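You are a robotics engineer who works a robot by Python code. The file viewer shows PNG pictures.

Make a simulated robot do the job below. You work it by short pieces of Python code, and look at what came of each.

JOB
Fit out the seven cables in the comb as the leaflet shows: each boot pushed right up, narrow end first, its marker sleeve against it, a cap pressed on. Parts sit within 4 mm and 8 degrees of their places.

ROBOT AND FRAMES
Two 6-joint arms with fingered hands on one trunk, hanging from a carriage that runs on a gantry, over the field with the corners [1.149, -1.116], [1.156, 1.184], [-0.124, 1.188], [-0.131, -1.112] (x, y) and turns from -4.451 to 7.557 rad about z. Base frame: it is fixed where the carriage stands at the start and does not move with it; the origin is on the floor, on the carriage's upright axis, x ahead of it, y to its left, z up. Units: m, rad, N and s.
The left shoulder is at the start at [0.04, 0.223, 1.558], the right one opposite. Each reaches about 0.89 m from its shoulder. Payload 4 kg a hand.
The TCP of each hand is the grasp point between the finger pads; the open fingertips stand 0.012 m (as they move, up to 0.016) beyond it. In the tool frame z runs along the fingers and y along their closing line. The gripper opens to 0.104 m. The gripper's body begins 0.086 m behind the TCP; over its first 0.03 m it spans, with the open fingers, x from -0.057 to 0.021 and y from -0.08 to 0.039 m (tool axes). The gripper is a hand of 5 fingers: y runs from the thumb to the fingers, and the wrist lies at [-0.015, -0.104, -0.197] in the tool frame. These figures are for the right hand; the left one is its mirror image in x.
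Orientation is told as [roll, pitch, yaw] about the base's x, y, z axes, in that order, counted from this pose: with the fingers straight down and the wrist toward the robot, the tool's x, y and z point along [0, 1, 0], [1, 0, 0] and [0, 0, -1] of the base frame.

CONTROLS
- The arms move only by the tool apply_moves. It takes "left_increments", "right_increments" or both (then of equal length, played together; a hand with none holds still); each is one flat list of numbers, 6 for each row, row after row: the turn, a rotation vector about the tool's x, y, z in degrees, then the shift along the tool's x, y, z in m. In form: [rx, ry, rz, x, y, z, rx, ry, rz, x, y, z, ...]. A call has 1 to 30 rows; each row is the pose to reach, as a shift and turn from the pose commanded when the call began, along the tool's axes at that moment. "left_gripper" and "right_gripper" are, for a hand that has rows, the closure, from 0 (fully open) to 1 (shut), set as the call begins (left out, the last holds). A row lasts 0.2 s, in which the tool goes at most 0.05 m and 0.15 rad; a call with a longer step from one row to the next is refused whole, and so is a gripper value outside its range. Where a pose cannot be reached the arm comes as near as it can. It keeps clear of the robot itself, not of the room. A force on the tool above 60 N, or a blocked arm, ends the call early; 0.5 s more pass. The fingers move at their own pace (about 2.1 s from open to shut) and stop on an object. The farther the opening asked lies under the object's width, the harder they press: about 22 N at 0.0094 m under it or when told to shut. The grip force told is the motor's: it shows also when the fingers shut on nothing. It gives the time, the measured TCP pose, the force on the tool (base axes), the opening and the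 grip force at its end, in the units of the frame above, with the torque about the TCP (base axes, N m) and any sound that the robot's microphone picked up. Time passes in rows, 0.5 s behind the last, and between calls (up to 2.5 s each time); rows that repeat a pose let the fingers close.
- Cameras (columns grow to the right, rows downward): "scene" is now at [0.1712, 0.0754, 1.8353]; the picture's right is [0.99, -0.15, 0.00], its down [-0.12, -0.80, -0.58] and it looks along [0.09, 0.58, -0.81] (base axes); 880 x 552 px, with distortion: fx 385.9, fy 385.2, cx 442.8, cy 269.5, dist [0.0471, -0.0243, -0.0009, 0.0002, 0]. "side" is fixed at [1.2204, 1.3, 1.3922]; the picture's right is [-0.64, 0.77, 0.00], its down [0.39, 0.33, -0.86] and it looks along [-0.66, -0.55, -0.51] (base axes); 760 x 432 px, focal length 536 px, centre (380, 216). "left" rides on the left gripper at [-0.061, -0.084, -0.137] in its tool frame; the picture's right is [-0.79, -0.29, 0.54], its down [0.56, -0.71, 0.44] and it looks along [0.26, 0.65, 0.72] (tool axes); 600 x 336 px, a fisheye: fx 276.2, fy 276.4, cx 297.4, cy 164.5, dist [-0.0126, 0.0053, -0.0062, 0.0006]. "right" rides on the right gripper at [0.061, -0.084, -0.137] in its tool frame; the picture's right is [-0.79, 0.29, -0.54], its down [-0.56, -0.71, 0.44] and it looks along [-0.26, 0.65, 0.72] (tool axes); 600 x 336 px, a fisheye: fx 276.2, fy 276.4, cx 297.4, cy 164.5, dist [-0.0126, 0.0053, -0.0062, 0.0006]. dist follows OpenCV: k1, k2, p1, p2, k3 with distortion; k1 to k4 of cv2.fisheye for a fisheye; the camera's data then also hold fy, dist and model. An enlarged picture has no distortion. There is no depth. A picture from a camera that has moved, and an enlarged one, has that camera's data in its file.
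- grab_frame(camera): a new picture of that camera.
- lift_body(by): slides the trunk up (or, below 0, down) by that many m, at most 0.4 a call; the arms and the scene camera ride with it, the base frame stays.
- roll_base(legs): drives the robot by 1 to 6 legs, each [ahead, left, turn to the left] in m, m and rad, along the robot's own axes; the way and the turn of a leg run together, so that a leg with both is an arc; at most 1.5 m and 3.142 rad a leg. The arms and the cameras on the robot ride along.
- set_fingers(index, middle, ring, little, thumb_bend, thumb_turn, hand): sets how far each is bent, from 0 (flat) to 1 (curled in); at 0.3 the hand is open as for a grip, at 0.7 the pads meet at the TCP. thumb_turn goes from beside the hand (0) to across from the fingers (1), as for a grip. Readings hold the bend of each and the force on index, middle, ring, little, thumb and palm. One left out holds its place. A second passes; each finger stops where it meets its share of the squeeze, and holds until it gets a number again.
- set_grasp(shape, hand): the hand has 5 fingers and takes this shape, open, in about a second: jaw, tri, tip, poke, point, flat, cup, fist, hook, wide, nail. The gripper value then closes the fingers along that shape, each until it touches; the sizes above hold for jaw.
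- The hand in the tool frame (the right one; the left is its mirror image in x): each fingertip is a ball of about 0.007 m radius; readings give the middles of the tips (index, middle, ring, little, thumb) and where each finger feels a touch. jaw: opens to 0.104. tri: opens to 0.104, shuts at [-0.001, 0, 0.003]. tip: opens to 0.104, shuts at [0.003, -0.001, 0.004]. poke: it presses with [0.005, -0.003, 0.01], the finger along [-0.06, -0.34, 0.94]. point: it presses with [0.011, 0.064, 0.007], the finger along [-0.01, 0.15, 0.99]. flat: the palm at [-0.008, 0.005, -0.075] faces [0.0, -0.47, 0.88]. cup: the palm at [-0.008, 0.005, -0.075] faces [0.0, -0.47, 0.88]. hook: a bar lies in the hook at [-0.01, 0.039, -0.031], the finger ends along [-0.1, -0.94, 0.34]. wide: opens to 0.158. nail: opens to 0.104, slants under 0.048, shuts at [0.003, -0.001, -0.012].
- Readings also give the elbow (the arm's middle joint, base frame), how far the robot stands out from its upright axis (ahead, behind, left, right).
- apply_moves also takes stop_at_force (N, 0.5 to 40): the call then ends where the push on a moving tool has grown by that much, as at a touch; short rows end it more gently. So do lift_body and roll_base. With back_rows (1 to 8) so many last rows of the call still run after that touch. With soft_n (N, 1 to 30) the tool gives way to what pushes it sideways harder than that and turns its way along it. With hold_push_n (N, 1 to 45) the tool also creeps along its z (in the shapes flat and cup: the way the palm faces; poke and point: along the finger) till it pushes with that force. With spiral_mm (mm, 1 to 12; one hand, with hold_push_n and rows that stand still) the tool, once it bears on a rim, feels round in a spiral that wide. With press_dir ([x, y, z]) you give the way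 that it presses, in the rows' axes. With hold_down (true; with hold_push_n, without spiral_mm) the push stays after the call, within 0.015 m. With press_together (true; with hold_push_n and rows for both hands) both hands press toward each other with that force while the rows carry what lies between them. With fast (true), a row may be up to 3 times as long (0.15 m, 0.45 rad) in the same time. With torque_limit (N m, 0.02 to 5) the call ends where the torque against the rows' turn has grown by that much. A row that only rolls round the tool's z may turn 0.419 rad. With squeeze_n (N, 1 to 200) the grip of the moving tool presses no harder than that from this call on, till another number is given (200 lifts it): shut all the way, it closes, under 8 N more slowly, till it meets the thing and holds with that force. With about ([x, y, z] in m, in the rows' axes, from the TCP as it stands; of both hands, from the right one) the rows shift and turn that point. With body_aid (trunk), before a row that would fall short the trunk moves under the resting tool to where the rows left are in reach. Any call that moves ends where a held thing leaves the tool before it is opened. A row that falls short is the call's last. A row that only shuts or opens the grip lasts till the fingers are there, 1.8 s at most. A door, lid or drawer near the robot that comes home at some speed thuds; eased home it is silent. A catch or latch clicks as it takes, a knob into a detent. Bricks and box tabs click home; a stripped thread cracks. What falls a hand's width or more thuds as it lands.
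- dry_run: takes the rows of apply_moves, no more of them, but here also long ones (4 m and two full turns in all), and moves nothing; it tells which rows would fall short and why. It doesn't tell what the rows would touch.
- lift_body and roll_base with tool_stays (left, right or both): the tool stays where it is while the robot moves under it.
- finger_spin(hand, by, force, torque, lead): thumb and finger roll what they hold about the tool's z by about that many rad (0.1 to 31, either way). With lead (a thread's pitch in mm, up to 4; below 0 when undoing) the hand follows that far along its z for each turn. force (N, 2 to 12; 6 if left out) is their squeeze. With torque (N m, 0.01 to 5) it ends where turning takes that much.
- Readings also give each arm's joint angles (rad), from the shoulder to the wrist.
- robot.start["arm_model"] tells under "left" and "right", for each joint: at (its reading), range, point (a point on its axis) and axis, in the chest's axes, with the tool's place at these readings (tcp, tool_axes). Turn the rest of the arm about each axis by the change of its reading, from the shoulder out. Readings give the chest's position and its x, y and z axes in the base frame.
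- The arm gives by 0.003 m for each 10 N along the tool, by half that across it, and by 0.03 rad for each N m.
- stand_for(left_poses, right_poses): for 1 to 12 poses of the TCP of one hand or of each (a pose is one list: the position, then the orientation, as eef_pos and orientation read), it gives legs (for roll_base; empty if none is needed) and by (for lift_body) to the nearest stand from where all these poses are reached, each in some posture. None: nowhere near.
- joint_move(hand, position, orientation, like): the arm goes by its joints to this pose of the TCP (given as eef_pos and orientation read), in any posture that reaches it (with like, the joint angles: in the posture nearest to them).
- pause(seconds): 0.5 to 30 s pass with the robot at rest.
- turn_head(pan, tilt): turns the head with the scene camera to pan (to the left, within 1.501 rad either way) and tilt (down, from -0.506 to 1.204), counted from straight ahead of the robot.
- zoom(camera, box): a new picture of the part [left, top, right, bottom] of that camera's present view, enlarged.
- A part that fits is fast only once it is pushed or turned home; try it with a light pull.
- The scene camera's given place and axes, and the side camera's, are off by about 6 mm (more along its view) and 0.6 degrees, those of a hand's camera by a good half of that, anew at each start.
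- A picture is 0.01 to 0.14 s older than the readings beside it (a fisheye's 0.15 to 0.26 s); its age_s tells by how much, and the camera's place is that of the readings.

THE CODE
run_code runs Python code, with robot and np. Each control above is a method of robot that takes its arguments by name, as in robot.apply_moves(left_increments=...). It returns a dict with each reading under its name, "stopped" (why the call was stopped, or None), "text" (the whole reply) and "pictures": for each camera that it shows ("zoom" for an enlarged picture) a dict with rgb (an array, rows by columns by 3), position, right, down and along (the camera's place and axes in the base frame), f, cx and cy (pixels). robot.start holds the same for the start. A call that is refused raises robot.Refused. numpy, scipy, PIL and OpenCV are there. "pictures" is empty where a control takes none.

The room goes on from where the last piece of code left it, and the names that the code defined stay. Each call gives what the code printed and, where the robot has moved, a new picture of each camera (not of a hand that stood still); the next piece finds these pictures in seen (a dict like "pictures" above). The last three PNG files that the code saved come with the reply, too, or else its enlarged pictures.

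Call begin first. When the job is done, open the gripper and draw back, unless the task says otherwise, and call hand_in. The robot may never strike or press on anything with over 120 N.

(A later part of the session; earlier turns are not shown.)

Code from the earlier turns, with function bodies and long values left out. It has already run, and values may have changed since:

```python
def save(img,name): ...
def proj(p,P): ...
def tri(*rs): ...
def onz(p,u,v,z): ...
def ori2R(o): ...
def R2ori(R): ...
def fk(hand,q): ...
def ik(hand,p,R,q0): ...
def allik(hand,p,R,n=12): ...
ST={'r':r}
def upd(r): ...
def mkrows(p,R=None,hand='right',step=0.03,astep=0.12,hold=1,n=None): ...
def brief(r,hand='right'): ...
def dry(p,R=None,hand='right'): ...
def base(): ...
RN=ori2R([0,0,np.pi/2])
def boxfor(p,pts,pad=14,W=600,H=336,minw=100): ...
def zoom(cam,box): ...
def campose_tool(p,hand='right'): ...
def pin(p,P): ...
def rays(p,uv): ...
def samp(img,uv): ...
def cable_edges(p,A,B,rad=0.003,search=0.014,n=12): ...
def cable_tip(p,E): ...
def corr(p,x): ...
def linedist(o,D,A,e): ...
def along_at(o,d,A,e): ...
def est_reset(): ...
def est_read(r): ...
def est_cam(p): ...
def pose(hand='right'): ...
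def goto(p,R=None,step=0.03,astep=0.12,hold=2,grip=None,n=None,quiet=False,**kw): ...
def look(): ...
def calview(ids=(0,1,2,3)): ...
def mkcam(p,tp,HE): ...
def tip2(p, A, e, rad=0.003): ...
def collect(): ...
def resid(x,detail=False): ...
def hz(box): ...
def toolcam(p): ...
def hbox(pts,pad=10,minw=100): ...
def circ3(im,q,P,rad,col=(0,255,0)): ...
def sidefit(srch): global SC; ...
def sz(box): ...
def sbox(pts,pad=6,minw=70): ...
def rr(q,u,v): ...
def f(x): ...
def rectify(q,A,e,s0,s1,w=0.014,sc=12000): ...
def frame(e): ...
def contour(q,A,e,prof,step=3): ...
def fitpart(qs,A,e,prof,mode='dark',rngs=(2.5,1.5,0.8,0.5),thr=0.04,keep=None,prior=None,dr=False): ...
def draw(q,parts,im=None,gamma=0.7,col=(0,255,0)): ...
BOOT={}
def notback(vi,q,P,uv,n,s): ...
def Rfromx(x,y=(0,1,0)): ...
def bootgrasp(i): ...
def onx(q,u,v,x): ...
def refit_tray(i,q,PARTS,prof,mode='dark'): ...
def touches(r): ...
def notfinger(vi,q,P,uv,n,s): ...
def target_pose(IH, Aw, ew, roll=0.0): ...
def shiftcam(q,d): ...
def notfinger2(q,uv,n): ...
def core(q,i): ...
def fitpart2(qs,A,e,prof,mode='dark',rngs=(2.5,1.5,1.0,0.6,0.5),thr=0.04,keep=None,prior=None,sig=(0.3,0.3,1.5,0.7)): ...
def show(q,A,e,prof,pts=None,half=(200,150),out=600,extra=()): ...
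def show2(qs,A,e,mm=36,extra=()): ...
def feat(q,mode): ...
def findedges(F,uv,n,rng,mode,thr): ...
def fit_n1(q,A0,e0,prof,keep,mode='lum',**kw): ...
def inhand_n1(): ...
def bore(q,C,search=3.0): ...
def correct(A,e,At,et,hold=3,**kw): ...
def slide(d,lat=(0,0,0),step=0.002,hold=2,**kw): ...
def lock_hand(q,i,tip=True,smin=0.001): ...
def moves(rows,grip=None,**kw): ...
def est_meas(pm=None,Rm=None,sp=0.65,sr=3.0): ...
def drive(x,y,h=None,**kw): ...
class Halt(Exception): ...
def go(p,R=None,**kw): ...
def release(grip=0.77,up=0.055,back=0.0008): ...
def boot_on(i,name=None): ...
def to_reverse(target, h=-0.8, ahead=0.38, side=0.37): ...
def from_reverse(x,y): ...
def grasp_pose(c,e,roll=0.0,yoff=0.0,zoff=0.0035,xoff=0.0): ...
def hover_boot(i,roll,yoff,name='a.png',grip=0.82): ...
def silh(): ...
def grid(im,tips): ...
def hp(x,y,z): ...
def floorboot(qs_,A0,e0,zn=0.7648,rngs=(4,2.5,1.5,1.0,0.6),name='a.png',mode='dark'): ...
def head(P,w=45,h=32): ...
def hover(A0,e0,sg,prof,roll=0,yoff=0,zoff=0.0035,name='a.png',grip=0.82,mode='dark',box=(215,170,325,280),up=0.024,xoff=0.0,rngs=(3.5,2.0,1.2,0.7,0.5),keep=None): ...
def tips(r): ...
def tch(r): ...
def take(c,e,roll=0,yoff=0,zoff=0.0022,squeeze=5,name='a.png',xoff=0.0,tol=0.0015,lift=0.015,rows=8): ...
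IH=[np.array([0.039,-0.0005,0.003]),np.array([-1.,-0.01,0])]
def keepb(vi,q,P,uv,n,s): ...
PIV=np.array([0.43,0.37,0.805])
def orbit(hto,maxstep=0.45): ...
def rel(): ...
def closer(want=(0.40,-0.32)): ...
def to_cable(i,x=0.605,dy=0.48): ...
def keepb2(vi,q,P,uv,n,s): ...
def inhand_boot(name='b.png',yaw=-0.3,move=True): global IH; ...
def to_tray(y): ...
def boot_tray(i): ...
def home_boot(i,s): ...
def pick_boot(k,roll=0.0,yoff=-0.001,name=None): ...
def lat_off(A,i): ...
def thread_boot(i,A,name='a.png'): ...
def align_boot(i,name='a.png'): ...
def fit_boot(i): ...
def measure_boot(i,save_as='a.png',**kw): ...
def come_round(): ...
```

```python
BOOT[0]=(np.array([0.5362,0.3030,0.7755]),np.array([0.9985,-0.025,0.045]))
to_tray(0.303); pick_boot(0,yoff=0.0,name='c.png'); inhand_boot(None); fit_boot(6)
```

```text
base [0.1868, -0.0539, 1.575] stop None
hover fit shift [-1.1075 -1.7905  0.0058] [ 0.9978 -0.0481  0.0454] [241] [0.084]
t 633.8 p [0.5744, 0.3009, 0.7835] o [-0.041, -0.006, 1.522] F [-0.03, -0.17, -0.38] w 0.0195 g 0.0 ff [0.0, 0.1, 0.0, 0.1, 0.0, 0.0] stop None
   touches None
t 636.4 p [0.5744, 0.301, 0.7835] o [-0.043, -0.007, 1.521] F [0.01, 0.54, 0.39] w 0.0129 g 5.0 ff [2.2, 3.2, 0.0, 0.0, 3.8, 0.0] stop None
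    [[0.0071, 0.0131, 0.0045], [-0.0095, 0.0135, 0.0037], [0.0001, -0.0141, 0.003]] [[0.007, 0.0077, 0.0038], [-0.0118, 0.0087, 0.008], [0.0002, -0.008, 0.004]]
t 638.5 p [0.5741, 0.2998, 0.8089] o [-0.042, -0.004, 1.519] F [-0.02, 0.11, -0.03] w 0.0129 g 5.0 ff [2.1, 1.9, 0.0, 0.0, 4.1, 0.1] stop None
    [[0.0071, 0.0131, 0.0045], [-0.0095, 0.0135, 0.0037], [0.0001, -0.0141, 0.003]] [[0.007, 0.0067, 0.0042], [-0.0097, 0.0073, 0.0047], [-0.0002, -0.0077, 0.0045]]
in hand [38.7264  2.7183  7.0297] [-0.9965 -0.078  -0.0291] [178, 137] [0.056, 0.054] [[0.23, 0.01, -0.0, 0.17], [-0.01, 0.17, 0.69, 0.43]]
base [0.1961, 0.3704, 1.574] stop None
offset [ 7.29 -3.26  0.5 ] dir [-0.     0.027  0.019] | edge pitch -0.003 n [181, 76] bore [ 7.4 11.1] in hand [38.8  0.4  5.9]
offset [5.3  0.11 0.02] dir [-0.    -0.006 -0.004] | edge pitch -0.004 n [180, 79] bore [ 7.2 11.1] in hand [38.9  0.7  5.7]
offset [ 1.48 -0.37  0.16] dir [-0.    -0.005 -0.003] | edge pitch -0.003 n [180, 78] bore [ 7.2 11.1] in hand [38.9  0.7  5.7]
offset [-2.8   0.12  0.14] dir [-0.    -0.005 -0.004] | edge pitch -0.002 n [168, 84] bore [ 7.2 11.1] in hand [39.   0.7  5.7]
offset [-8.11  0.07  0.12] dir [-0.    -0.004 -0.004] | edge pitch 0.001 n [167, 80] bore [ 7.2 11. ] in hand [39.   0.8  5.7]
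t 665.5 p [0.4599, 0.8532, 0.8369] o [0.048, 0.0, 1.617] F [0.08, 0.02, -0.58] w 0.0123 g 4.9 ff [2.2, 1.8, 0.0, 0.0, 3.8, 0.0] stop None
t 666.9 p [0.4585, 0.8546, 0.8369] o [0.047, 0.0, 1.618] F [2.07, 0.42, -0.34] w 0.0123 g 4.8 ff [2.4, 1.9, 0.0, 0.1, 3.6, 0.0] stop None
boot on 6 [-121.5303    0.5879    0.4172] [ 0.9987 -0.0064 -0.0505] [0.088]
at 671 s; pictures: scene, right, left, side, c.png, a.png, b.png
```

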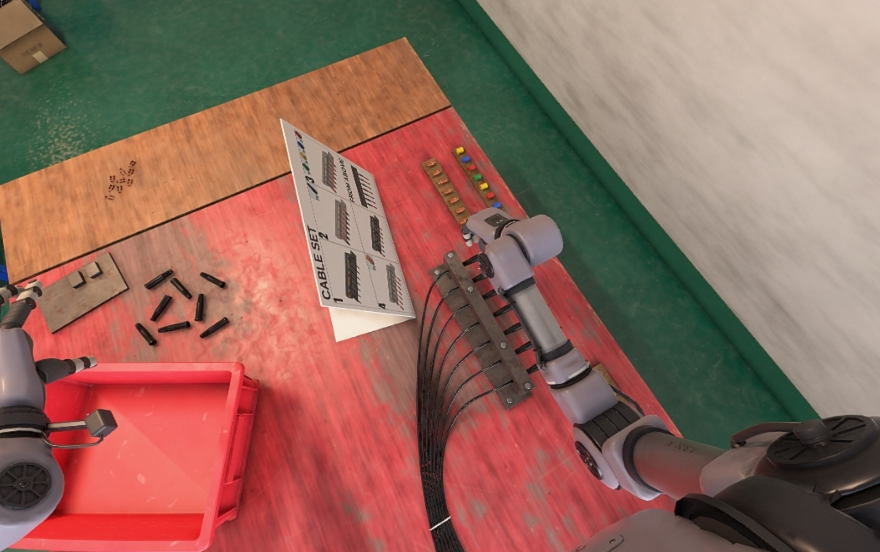

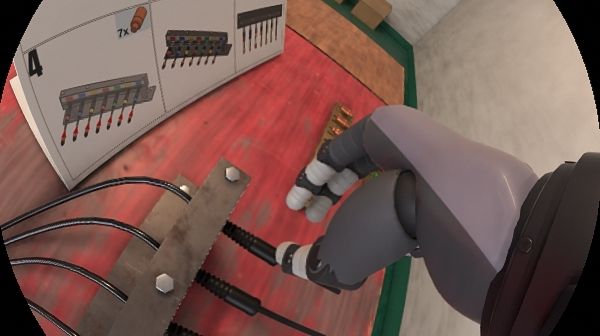

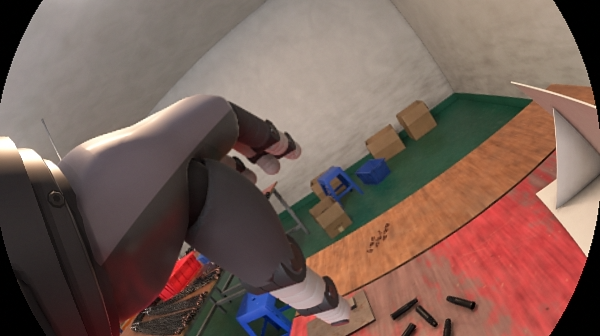

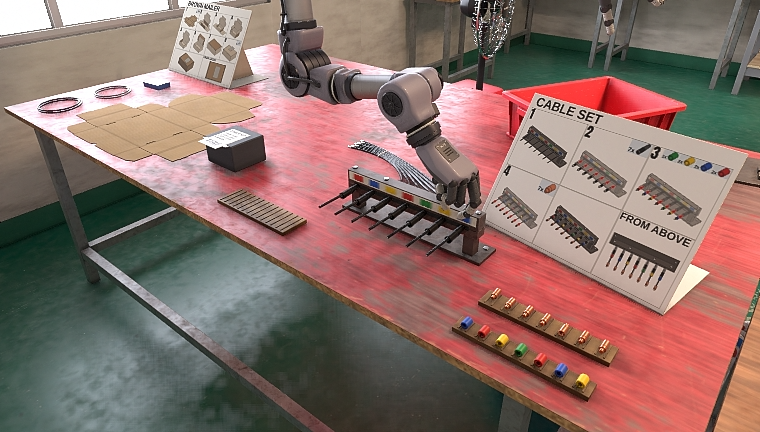

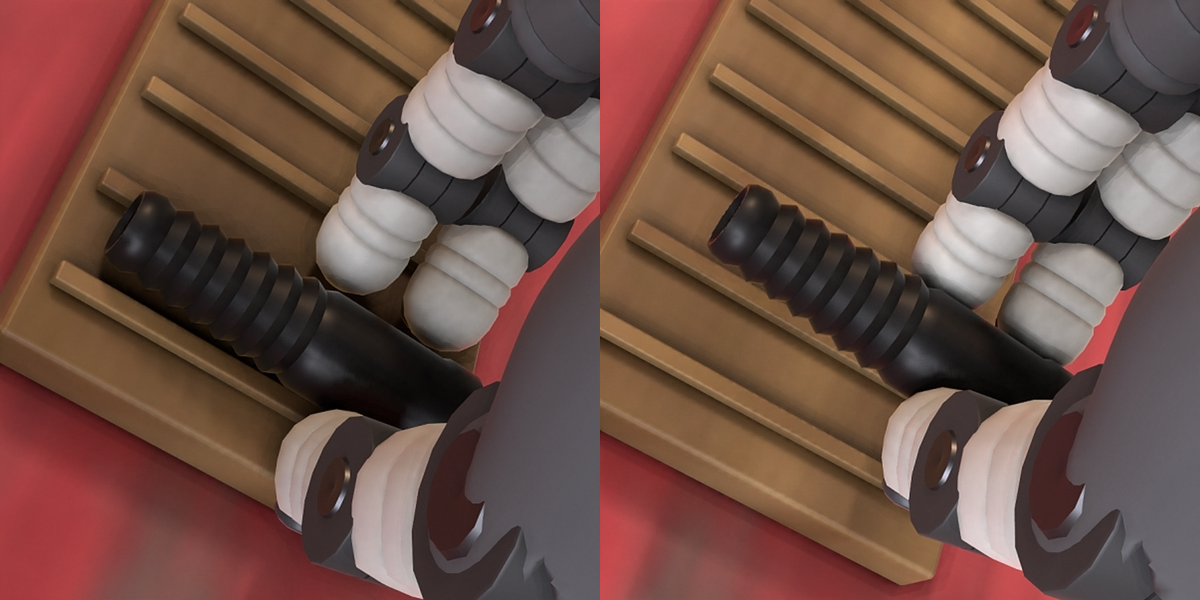

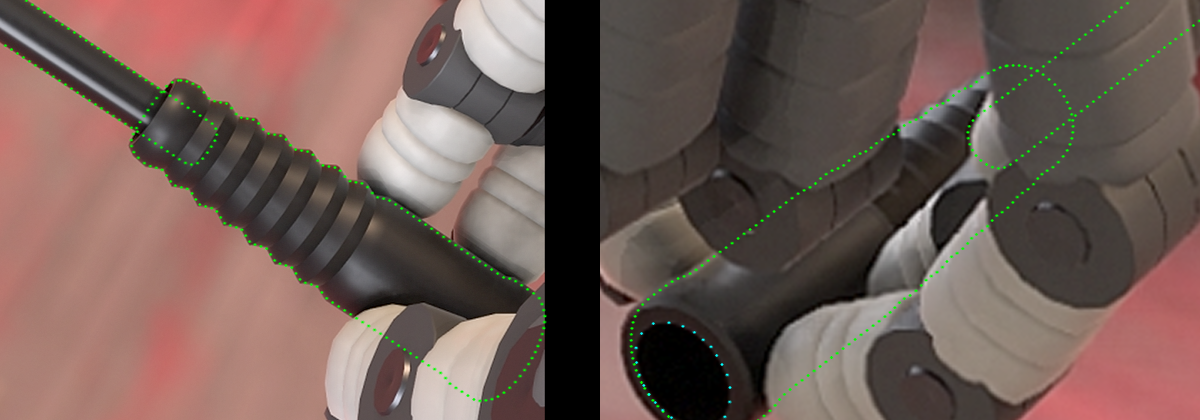

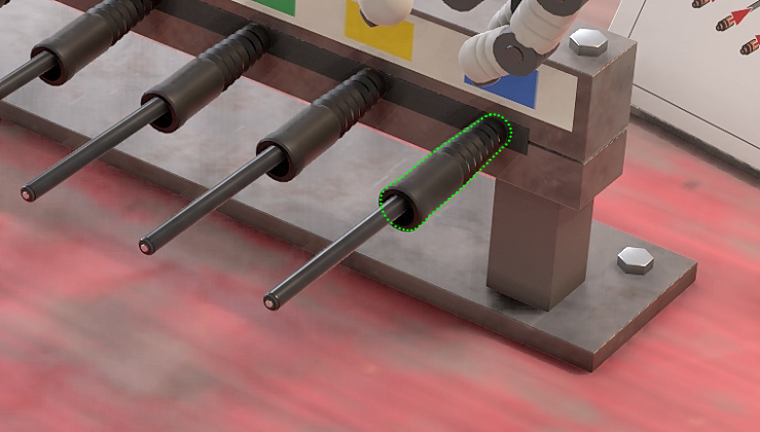

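```python
import inspect
print(base(), pose()[0])
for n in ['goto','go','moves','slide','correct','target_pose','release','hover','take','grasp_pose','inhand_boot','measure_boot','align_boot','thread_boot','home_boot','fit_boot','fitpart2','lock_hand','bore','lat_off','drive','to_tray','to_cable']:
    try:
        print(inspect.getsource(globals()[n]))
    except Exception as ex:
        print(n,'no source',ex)
```

```text
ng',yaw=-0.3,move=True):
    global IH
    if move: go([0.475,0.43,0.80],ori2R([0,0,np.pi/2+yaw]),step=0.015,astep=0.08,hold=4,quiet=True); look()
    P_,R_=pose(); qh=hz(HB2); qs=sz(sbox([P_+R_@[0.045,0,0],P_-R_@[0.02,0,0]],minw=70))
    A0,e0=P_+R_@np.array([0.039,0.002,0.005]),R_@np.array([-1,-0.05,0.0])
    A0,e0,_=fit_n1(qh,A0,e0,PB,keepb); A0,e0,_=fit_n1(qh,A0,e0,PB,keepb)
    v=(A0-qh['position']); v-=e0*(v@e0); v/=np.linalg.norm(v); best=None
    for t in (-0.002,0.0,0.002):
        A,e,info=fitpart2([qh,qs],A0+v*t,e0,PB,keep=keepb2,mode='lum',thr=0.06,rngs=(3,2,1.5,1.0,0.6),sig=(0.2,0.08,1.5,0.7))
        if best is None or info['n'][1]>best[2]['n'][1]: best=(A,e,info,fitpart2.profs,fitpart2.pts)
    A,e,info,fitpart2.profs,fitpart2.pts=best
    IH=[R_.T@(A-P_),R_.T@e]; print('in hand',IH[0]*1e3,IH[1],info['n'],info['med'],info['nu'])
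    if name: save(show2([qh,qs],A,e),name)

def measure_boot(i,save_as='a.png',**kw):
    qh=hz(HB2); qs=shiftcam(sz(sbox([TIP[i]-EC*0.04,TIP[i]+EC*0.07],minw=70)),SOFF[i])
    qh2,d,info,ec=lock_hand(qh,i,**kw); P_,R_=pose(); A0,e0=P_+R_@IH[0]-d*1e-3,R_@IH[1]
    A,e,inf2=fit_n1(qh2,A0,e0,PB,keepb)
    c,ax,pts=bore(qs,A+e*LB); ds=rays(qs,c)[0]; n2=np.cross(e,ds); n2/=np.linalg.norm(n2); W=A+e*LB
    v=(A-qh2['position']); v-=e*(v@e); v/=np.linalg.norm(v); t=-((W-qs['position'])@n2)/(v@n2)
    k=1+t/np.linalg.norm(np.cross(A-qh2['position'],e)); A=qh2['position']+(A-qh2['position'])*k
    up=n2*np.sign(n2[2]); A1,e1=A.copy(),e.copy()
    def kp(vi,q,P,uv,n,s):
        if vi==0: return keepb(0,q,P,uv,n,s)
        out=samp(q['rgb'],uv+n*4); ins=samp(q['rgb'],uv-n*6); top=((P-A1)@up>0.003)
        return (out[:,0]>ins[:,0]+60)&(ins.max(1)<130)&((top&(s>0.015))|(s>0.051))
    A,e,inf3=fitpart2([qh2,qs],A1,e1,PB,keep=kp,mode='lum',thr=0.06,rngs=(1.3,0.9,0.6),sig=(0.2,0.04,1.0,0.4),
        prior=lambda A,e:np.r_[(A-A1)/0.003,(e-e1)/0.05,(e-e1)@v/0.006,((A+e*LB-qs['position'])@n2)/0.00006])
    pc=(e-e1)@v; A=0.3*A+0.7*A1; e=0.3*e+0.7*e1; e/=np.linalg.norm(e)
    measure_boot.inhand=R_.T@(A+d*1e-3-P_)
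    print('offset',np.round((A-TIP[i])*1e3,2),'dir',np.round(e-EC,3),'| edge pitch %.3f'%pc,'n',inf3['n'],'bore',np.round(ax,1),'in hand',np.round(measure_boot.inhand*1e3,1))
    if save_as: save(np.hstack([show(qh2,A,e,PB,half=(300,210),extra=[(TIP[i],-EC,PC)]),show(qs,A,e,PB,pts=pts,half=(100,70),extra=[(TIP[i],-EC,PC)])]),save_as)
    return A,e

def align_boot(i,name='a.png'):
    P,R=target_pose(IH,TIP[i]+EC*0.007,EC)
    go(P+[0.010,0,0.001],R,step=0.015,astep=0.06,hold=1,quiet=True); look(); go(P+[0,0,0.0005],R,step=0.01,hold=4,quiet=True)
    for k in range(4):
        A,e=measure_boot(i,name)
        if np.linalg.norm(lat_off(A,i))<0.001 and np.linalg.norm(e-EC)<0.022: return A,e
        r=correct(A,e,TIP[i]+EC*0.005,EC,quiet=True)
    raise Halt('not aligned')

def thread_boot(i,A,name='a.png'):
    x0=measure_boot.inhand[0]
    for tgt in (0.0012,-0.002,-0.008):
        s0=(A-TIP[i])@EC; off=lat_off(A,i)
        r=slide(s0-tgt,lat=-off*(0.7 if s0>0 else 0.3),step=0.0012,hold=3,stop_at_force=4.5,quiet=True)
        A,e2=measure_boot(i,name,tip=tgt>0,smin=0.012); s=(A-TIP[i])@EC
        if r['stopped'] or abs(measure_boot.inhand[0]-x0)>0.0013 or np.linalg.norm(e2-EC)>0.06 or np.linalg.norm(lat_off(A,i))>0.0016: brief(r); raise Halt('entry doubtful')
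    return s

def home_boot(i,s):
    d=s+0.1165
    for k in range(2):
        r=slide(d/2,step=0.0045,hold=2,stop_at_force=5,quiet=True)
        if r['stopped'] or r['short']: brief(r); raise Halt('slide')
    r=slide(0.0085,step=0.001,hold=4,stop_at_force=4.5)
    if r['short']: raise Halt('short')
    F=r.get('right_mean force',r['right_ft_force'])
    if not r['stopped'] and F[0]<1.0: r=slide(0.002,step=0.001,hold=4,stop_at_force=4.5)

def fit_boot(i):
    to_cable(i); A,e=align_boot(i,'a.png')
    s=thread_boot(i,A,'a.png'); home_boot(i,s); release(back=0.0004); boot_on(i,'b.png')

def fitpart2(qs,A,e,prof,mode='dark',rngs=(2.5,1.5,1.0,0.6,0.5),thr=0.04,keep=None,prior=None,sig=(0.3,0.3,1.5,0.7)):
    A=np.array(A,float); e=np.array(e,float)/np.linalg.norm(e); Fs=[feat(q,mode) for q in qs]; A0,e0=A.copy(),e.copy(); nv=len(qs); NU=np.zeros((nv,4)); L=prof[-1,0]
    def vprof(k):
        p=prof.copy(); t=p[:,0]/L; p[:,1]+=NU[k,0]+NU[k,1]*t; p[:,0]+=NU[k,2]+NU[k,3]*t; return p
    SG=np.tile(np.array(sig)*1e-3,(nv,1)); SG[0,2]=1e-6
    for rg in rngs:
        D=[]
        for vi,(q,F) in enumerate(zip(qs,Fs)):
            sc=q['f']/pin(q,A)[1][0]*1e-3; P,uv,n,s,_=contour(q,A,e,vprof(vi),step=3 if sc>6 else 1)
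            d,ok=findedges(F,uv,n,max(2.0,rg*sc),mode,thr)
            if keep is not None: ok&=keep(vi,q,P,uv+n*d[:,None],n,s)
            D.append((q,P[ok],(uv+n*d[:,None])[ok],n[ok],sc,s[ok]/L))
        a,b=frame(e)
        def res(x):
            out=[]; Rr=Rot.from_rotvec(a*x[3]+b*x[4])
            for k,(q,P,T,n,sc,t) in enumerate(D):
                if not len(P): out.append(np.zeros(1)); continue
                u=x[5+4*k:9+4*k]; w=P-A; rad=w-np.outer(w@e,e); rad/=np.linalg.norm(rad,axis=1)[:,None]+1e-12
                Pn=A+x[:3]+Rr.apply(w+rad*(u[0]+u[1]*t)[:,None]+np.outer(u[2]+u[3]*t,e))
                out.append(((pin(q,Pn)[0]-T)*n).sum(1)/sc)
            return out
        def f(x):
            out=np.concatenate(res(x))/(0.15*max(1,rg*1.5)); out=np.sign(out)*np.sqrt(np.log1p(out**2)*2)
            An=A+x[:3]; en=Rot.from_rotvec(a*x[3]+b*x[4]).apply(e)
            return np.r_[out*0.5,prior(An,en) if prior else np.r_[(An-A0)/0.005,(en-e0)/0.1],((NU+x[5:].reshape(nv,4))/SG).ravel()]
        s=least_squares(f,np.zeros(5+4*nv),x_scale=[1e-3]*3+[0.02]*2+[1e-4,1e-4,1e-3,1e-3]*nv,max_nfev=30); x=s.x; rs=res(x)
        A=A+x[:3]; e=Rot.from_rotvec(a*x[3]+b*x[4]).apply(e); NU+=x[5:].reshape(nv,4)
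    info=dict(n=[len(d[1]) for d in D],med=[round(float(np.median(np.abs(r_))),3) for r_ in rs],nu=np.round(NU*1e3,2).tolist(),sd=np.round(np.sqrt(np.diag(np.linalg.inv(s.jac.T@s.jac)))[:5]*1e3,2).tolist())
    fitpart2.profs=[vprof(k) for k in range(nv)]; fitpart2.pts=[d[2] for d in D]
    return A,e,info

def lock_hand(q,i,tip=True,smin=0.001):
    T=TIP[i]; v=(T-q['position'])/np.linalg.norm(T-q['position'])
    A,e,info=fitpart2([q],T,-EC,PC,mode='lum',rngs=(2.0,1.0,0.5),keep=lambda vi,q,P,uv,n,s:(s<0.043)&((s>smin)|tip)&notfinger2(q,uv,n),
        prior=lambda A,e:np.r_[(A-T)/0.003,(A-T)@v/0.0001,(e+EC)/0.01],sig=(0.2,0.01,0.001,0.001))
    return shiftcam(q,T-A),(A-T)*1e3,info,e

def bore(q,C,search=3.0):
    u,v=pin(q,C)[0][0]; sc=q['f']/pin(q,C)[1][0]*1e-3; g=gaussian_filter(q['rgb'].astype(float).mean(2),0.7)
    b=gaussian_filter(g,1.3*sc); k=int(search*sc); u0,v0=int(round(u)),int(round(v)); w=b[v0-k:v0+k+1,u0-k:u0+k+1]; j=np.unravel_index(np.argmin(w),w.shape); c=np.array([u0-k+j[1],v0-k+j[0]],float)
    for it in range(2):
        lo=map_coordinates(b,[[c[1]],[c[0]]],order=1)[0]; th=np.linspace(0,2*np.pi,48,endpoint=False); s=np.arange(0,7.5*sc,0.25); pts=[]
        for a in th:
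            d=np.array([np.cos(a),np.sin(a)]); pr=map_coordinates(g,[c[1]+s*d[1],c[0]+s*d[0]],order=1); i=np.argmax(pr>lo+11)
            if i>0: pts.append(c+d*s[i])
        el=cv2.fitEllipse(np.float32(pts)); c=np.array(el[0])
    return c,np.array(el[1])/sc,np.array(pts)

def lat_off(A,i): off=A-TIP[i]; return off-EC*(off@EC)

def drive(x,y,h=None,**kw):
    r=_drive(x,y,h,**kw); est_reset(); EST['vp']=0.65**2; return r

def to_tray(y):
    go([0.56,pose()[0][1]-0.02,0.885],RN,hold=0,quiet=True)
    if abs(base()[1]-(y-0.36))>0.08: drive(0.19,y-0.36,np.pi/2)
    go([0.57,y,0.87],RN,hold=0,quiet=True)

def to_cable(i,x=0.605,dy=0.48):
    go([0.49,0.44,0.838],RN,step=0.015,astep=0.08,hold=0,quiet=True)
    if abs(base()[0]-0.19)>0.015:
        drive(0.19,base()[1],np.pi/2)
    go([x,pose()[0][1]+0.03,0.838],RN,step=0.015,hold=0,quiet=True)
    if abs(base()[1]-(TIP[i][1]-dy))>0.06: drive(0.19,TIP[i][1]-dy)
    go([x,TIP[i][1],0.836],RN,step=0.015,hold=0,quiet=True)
at 671 s; pictures: none, as the robot has not moved
```

```python
q=sz(sbox([np.array([0.47,0.95,0.77]),np.array([0.64,1.21,0.77]),np.array([0.47,1.21,0.79]),np.array([0.64,0.95,0.77])]))
save(q['rgb'],'a.png')
save(robot.grab_frame(camera='side')['pictures']['side']['rgb'],'b.png')
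save(robot.grab_frame(camera='scene')['pictures']['scene']['rgb'],'c.png')
```

```text
at 671 s; pictures: a.png, b.png, c.png
```

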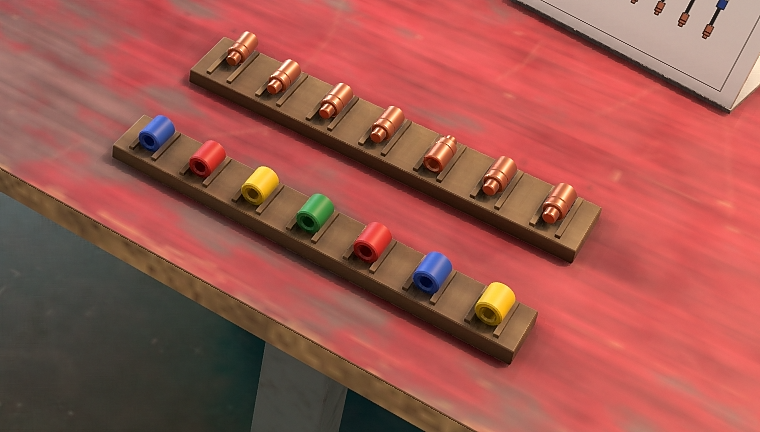

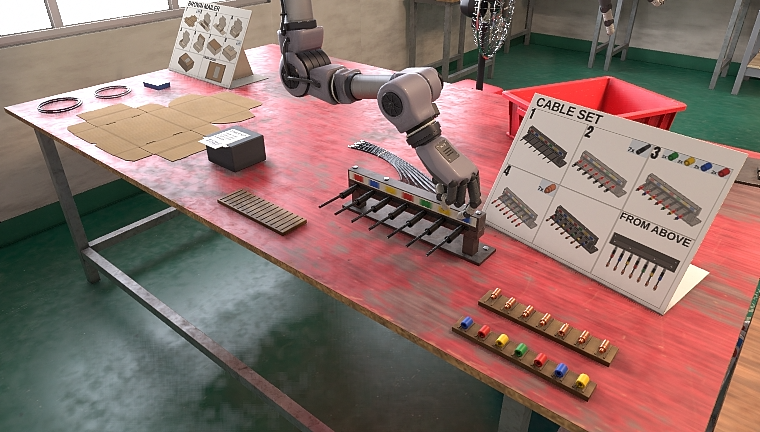

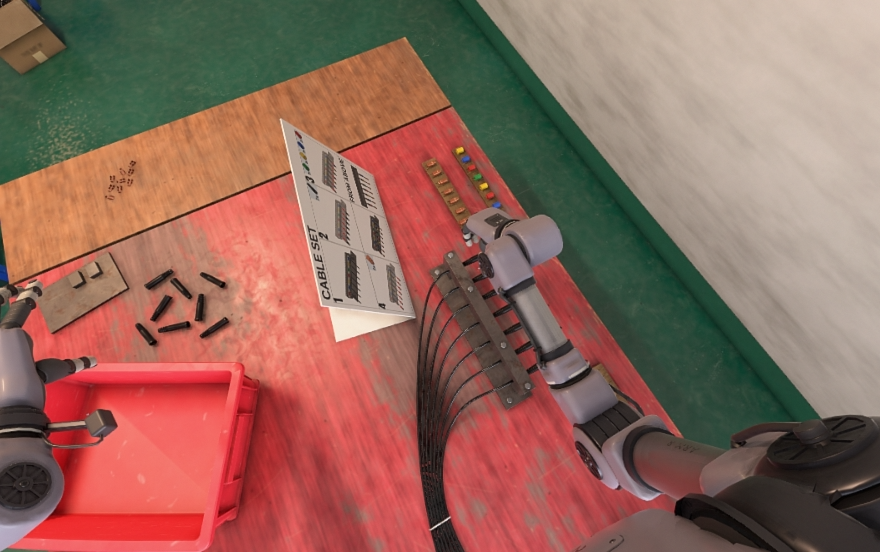

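```python
q1=sz([605,225,685,290]); q2=sz([345,165,490,260])
save(np.vstack([q1['rgb'],q2['rgb']]),'a.png')
qa=sz([445,308,525,360]); qb=sz([520,345,600,397])
save(np.vstack([qa['rgb'],qb['rgb']]),'b.png')
qc=zoom('scene',[405,138,520,235])
save(qc['rgb'],'c.png')
print(qa['rgb'].shape,qc['rgb'].shape,qa['f'],qc['f'])
```

```text
(432, 760, 3) (548, 880, 3) 4453.6 2194.1
at 671 s; pictures: a.png, b.png, c.png
```

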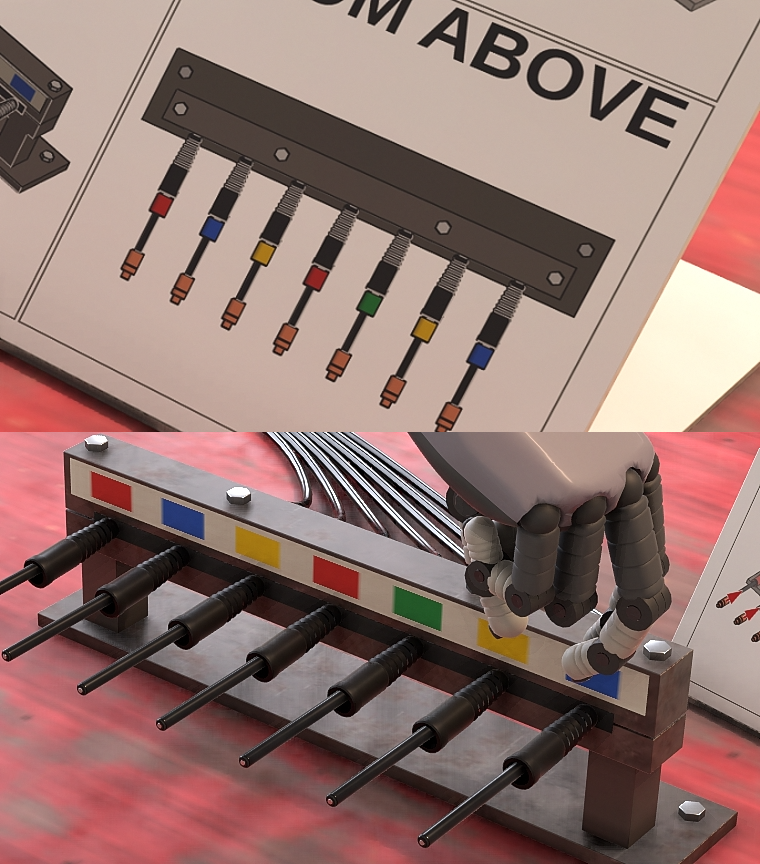

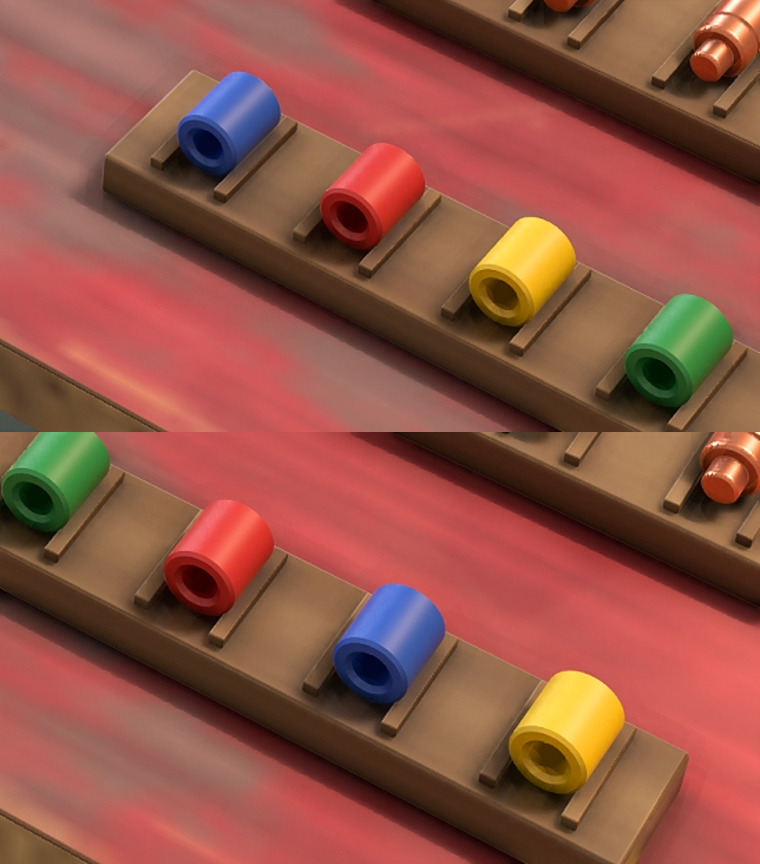

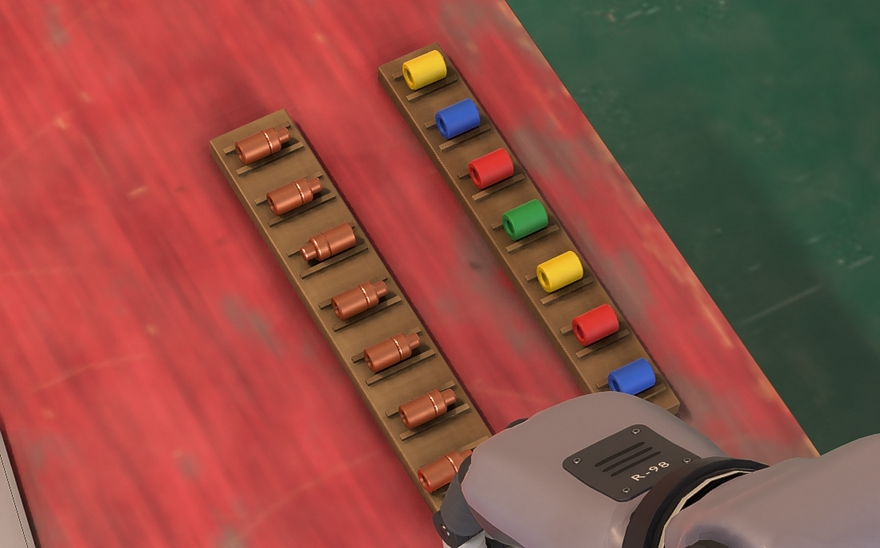

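```python
go([0.59,0.80,0.90],RN,hold=1)
r=upd(robot.set_grasp(shape='tip',hand='right')); print(tips(r))
r=moves([[0]*6]*9,grip=0.82); print(tips(r)); brief(r)
drive(0.19,0.76,np.pi/2); print(base(),pose()[0],ST['r']['right_elbow'] if 'right_elbow' in ST['r'] else [k for k in ST['r']])
go([0.60,1.177,0.85],RN,hold=3); q=look()
```

```text
t 672.7 p [0.5904, 0.7998, 0.9011] o [0.01, 0.0, 1.573] F [-0.4, 0.7, 0.6] w 0.0243 g 0.1 ff [0.1, 0.1, 0.0, 0.0, 0.0, 0.1] stop None
[[0.0118, 0.0576, 0.003], [-0.0098, -0.0042, -0.0453], [0.0002, -0.0593, 0.0022]]
[[0.0066, 0.0158, 0.0056], [-0.0104, -0.0032, -0.0473], [0.0006, -0.0176, 0.0035]]
t 677.1 p [0.5903, 0.7999, 0.901] o [0.007, -0.001, 1.572] F [0.03, -0.16, 0.02] w 0.0172 g 0.1 ff [0.0, 0.0, 0.1, 0.0, 0.0, 0.1] stop None
base [0.1886, 0.7623, 1.576] stop None
[0.1886 0.7623 1.576 ] [0.5824 1.1915 0.9003] [0.5634, 0.7668, 1.1023]
t 681.1 p [0.5983, 1.1762, 0.8495] o [0.002, 0.005, 1.568] F [0.43, 0.2, 0.03] w 0.017 g 0.0 ff [0.0, 0.0, 0.0, 0.1, 0.0, 0.0] stop None
at 681 s; pictures: scene, right, left, side
```

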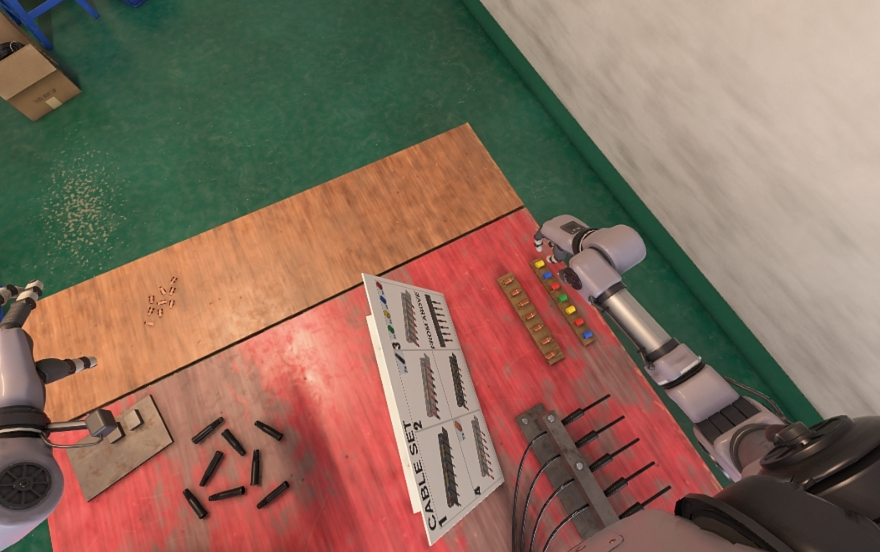

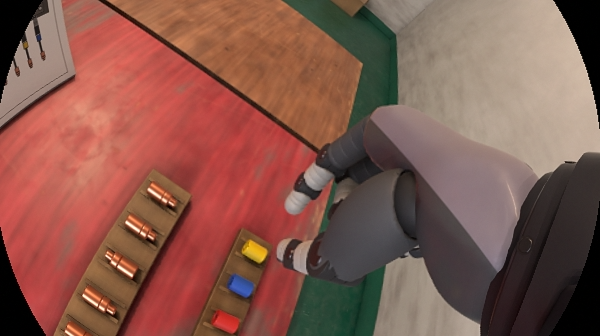

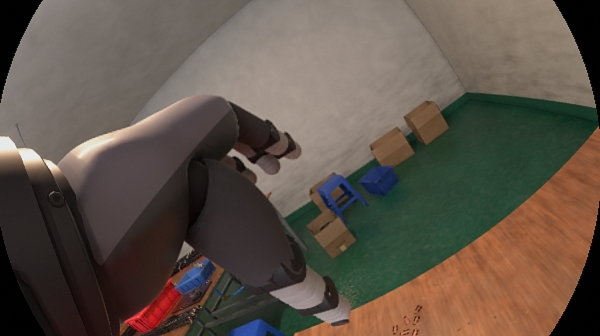

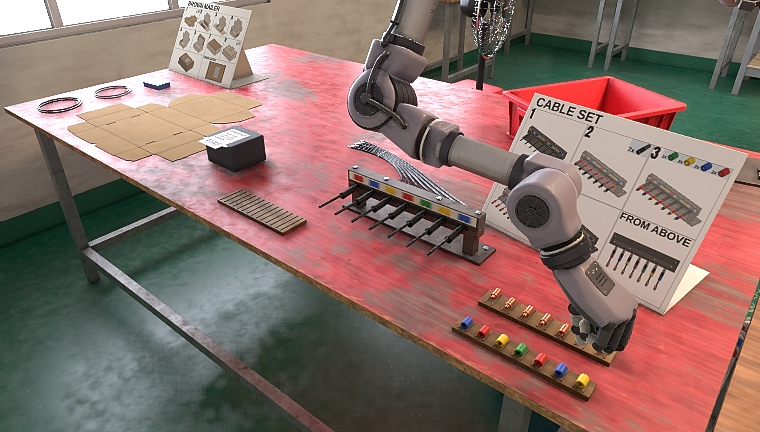

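```python
qh=hz([195,225,295,335]); qs=sz([520,345,600,397])
save(qh['rgb'],'a.png'); save(qs['rgb'],'b.png')
print(qh['rgb'].shape,qh['f'],qs['f'])
for y in (1.177,1.144,1.111): print(pin(qh,[[0.6,y,0.778]])[0],pin(qs,[[0.6,y,0.778]])[0])
```

```text
(600, 600, 3) 1121.1 4453.6
[[377.1589 105.2396]] [[628.1465 329.8641]]
[[305.9704 271.4538]] [[443.0146 236.8649]]
[[218.0486 476.7379]] [[266.363  148.1257]]
at 681 s; pictures: a.png, b.png
```

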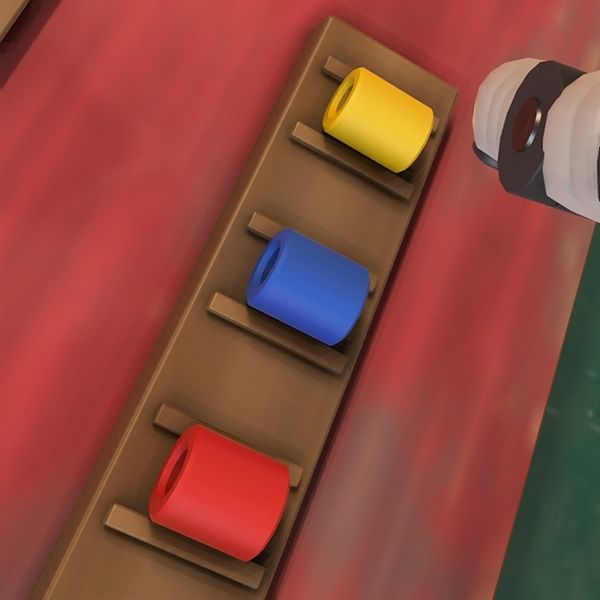

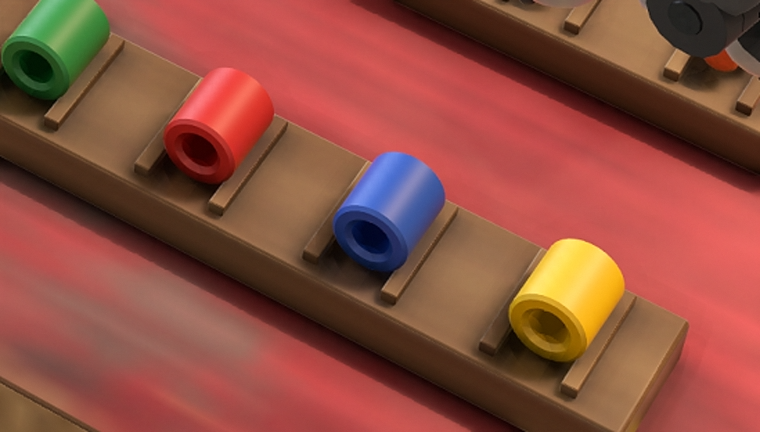

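```python
for (uh,us) in [((378,120),(567,300)),((308,286),(389,211)),((220,492),(219,126))]:
    print(tri(rr(qh,*uh),rr(qs,*us)), onz(qh,*uh,0.778), onz(qs,*us,0.778))
def PSf(R=0.0075,L=0.018,c=0.0008): return np.array([[0,R-c],[c,R],[L-c,R],[L,R-c]])
PS=PSf()
for (uh,us) in [((378,120),(567,300)),((308,286),(389,211)),((220,492),(219,126))]:
    C=tri(rr(qh,*uh),rr(qs,*us))[0]
    for q,uv in ((qh,uh),(qs,us)):
        o,d=rr(q,*uv); C1=o+d*((C-o)@d); e0=np.array([1,0,0.]); A0=C1-e0*0.009
        A,e,info=fitpart2([q],A0,e0,PS,mode='chroma',rngs=(2,1,0.5,0.4),sig=(1.0,0.01,1,3),prior=lambda A,e:np.r_[(A-A0)/0.005,(A-A0)@d/0.0001,(e-e0)/0.1])
        print(A,e,info)
        if uh[0]==308: save(draw(q,[(A,e,fitpart2.profs[0])]),'a.png' if q is qh else 'b.png')
```

```text
(array([0.6014, 1.1699, 0.7813]), [0.0033858853938854012, 0.0033858853938858145]) [0.6014 1.1745 0.778 ] [0.6002 1.1663 0.778 ]
(array([0.6016, 1.1381, 0.7809]), [0.0034371802327169665, 0.0034371802327170142]) [0.6014 1.142  0.778 ] [0.6003 1.1342 0.778 ]
(array([0.6016, 1.1059, 0.7801]), [0.0033098274150356634, 0.0033098274150356196]) [0.6013 1.1093 0.778 ] [0.6004 1.1021 0.778 ]
[0.5912 1.1732 0.7822] [ 0.9998 -0.022   0.0036] {'n': [279], 'med': [0.019], 'nu': [[-0.66, -0.0, 0.0, -0.46]], 'sd': [0.09, 0.05, 0.09, 13.92, 9.55]}
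[0.5938 1.1668 0.7806] [ 0.9999 -0.0118  0.0117] {'n': [314], 'med': [0.019], 'nu': [[-0.78, 0.0, -0.0, -0.02]], 'sd': [0.11, 0.04, 0.1, 24.73, 2.91]}
[0.5915 1.1414 0.7813] [ 0.9999 -0.0065  0.0126] {'n': [329], 'med': [0.017], 'nu': [[-0.64, -0.0, 0.0, -0.22]], 'sd': [0.07, 0.04, 0.1, 12.44, 6.37]}
[0.594  1.1347 0.7804] [0.9997 0.0082 0.0241] {'n': [304], 'med': [0.02], 'nu': [[-0.71, -0.0, -0.0, -0.17]], 'sd': [0.11, 0.04, 0.1, 25.19, 3.28]}
[0.5917 1.1092 0.7801] [ 0.9998 -0.005   0.02  ] {'n': [130], 'med': [0.015], 'nu': [[-0.65, -0.0, 0.0, -0.12]], 'sd': [0.1, 0.05, 0.1, 20.05, 7.25]}
[0.5937 1.1025 0.7801] [0.9992 0.0148 0.0366] {'n': [288], 'med': [0.02], 'nu': [[-0.73, -0.0, -0.0, -0.04]], 'sd': [0.11, 0.04, 0.11, 26.96, 4.17]}
at 681 s; pictures: a.png, b.png
```

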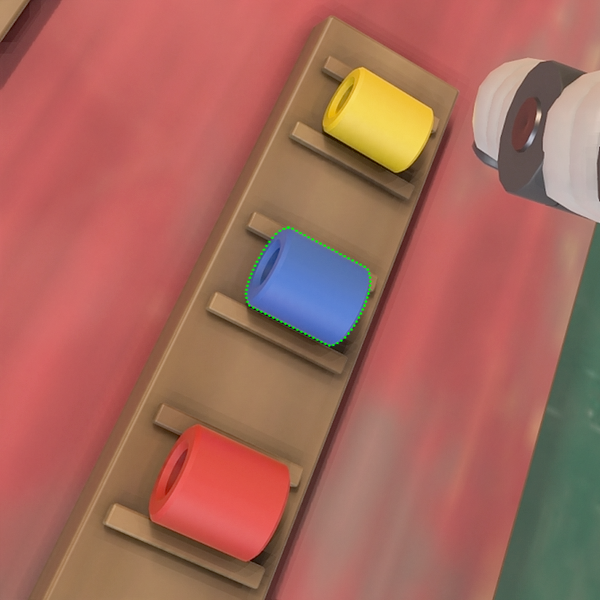

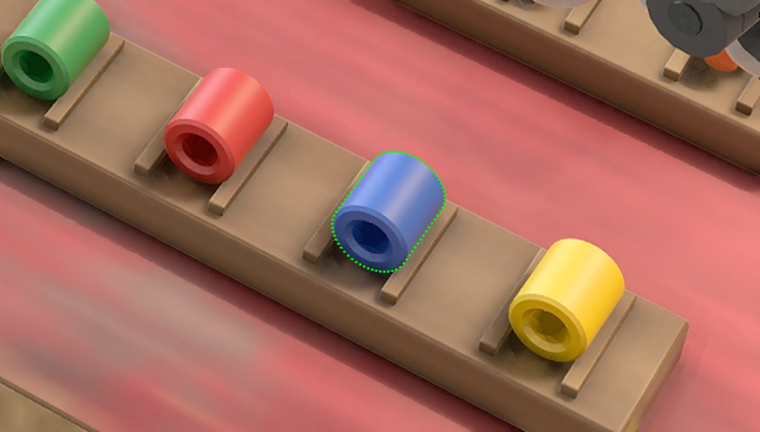

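```python
PS=PSf(0.0068,0.018,0.0008); LS=0.018
qh1=qh
for g in (0.86,0.83):
    r=moves([[0]*6]*4,grip=g); print(g,tips(r),r['right_gripper_width'] if 'right_gripper_width' in r else '')
go([0.60,1.115,0.815],RN,hold=3); look(); go([0.60,1.115,0.812],RN,hold=3,quiet=True)
qh2=hz([190,130,310,300]); save(qh2['rgb'],'a.png')
for y in (1.1745,1.142,1.1093):
    A0=np.array([0.5922,y,0.778]); e0=np.array([1,0,0.]); out=[]
    for q in (qh1,qh2):
        d=(A0-q['position'])/np.linalg.norm(A0-q['position'])
        A,e,info=fitpart2([q],A0,e0,PS,mode='chroma',rngs=(3,2,1,0.5,0.4),sig=(0.5,0.01,1,1),prior=lambda A,e:np.r_[(A-A0)/0.005,(A-A0)@d/0.0001,(e-e0)/0.05])
        C=A+e*LS/2; out.append((q['position'],(C-q['position'])/np.linalg.norm(C-q['position']))); print('  ',C,e,info['n'],info['med'],info['nu'])
    print(tri(*out))
```

```text
0.86 [[0.008, 0.0139, 0.0041], [-0.0099, -0.0043, -0.0473], [0.0001, -0.0156, 0.0031]] 0.0148
0.83 [[0.0068, 0.0148, 0.0043], [-0.0099, -0.0043, -0.0473], [0.0001, -0.0156, 0.0031]] 0.0164
t 684.5 p [0.6006, 1.1159, 0.8145] o [-0.004, -0.003, 1.572] F [-0.04, 0.02, 0.09] w 0.0165 g 0.1 ff [0.0, 0.0, 0.0, 0.0, 0.0, 0.0] stop None
   [0.6014 1.1746 0.7782] [ 0.9998 -0.0211  0.0016] [280] [0.018] [[0.17, -0.0, 0.0, -0.14]]
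   [0.6005 1.1741 0.7769] [ 0.9988  0.0087 -0.0485] [163] [0.085] [[0.74, 0.0, -0.0, 1.43]]
(array([0.602 , 1.1759, 0.7747]), [0.000561442085366153, 0.000561442085366218])
   [0.6014 1.1421 0.7782] [ 0.9999 -0.0062  0.0116] [329] [0.017] [[0.16, -0.0, 0.0, 0.04]]
   [0.6001 1.1409 0.777 ] [ 1.     -0.0074  0.0057] [167] [0.014] [[0.18, 0.0, -0.0, 0.01]]
(array([0.6023, 1.1433, 0.7732]), [0.0007072316707333427, 0.0007072316707334375])
   [0.6013 1.1093 0.7782] [ 0.9998 -0.0054  0.0178] [130] [0.016] [[0.12, 0.0, 0.0, 0.05]]
   [0.6    1.1082 0.7771] [ 1.     -0.0045  0.0028] [222] [0.023] [[0.13, -0.0, -0.0, 0.48]]
(array([0.6021, 1.1098, 0.7736]), [0.0006858834683108377, 0.0006858834683107902])
at 685 s; pictures: scene, right, side, a.png
```

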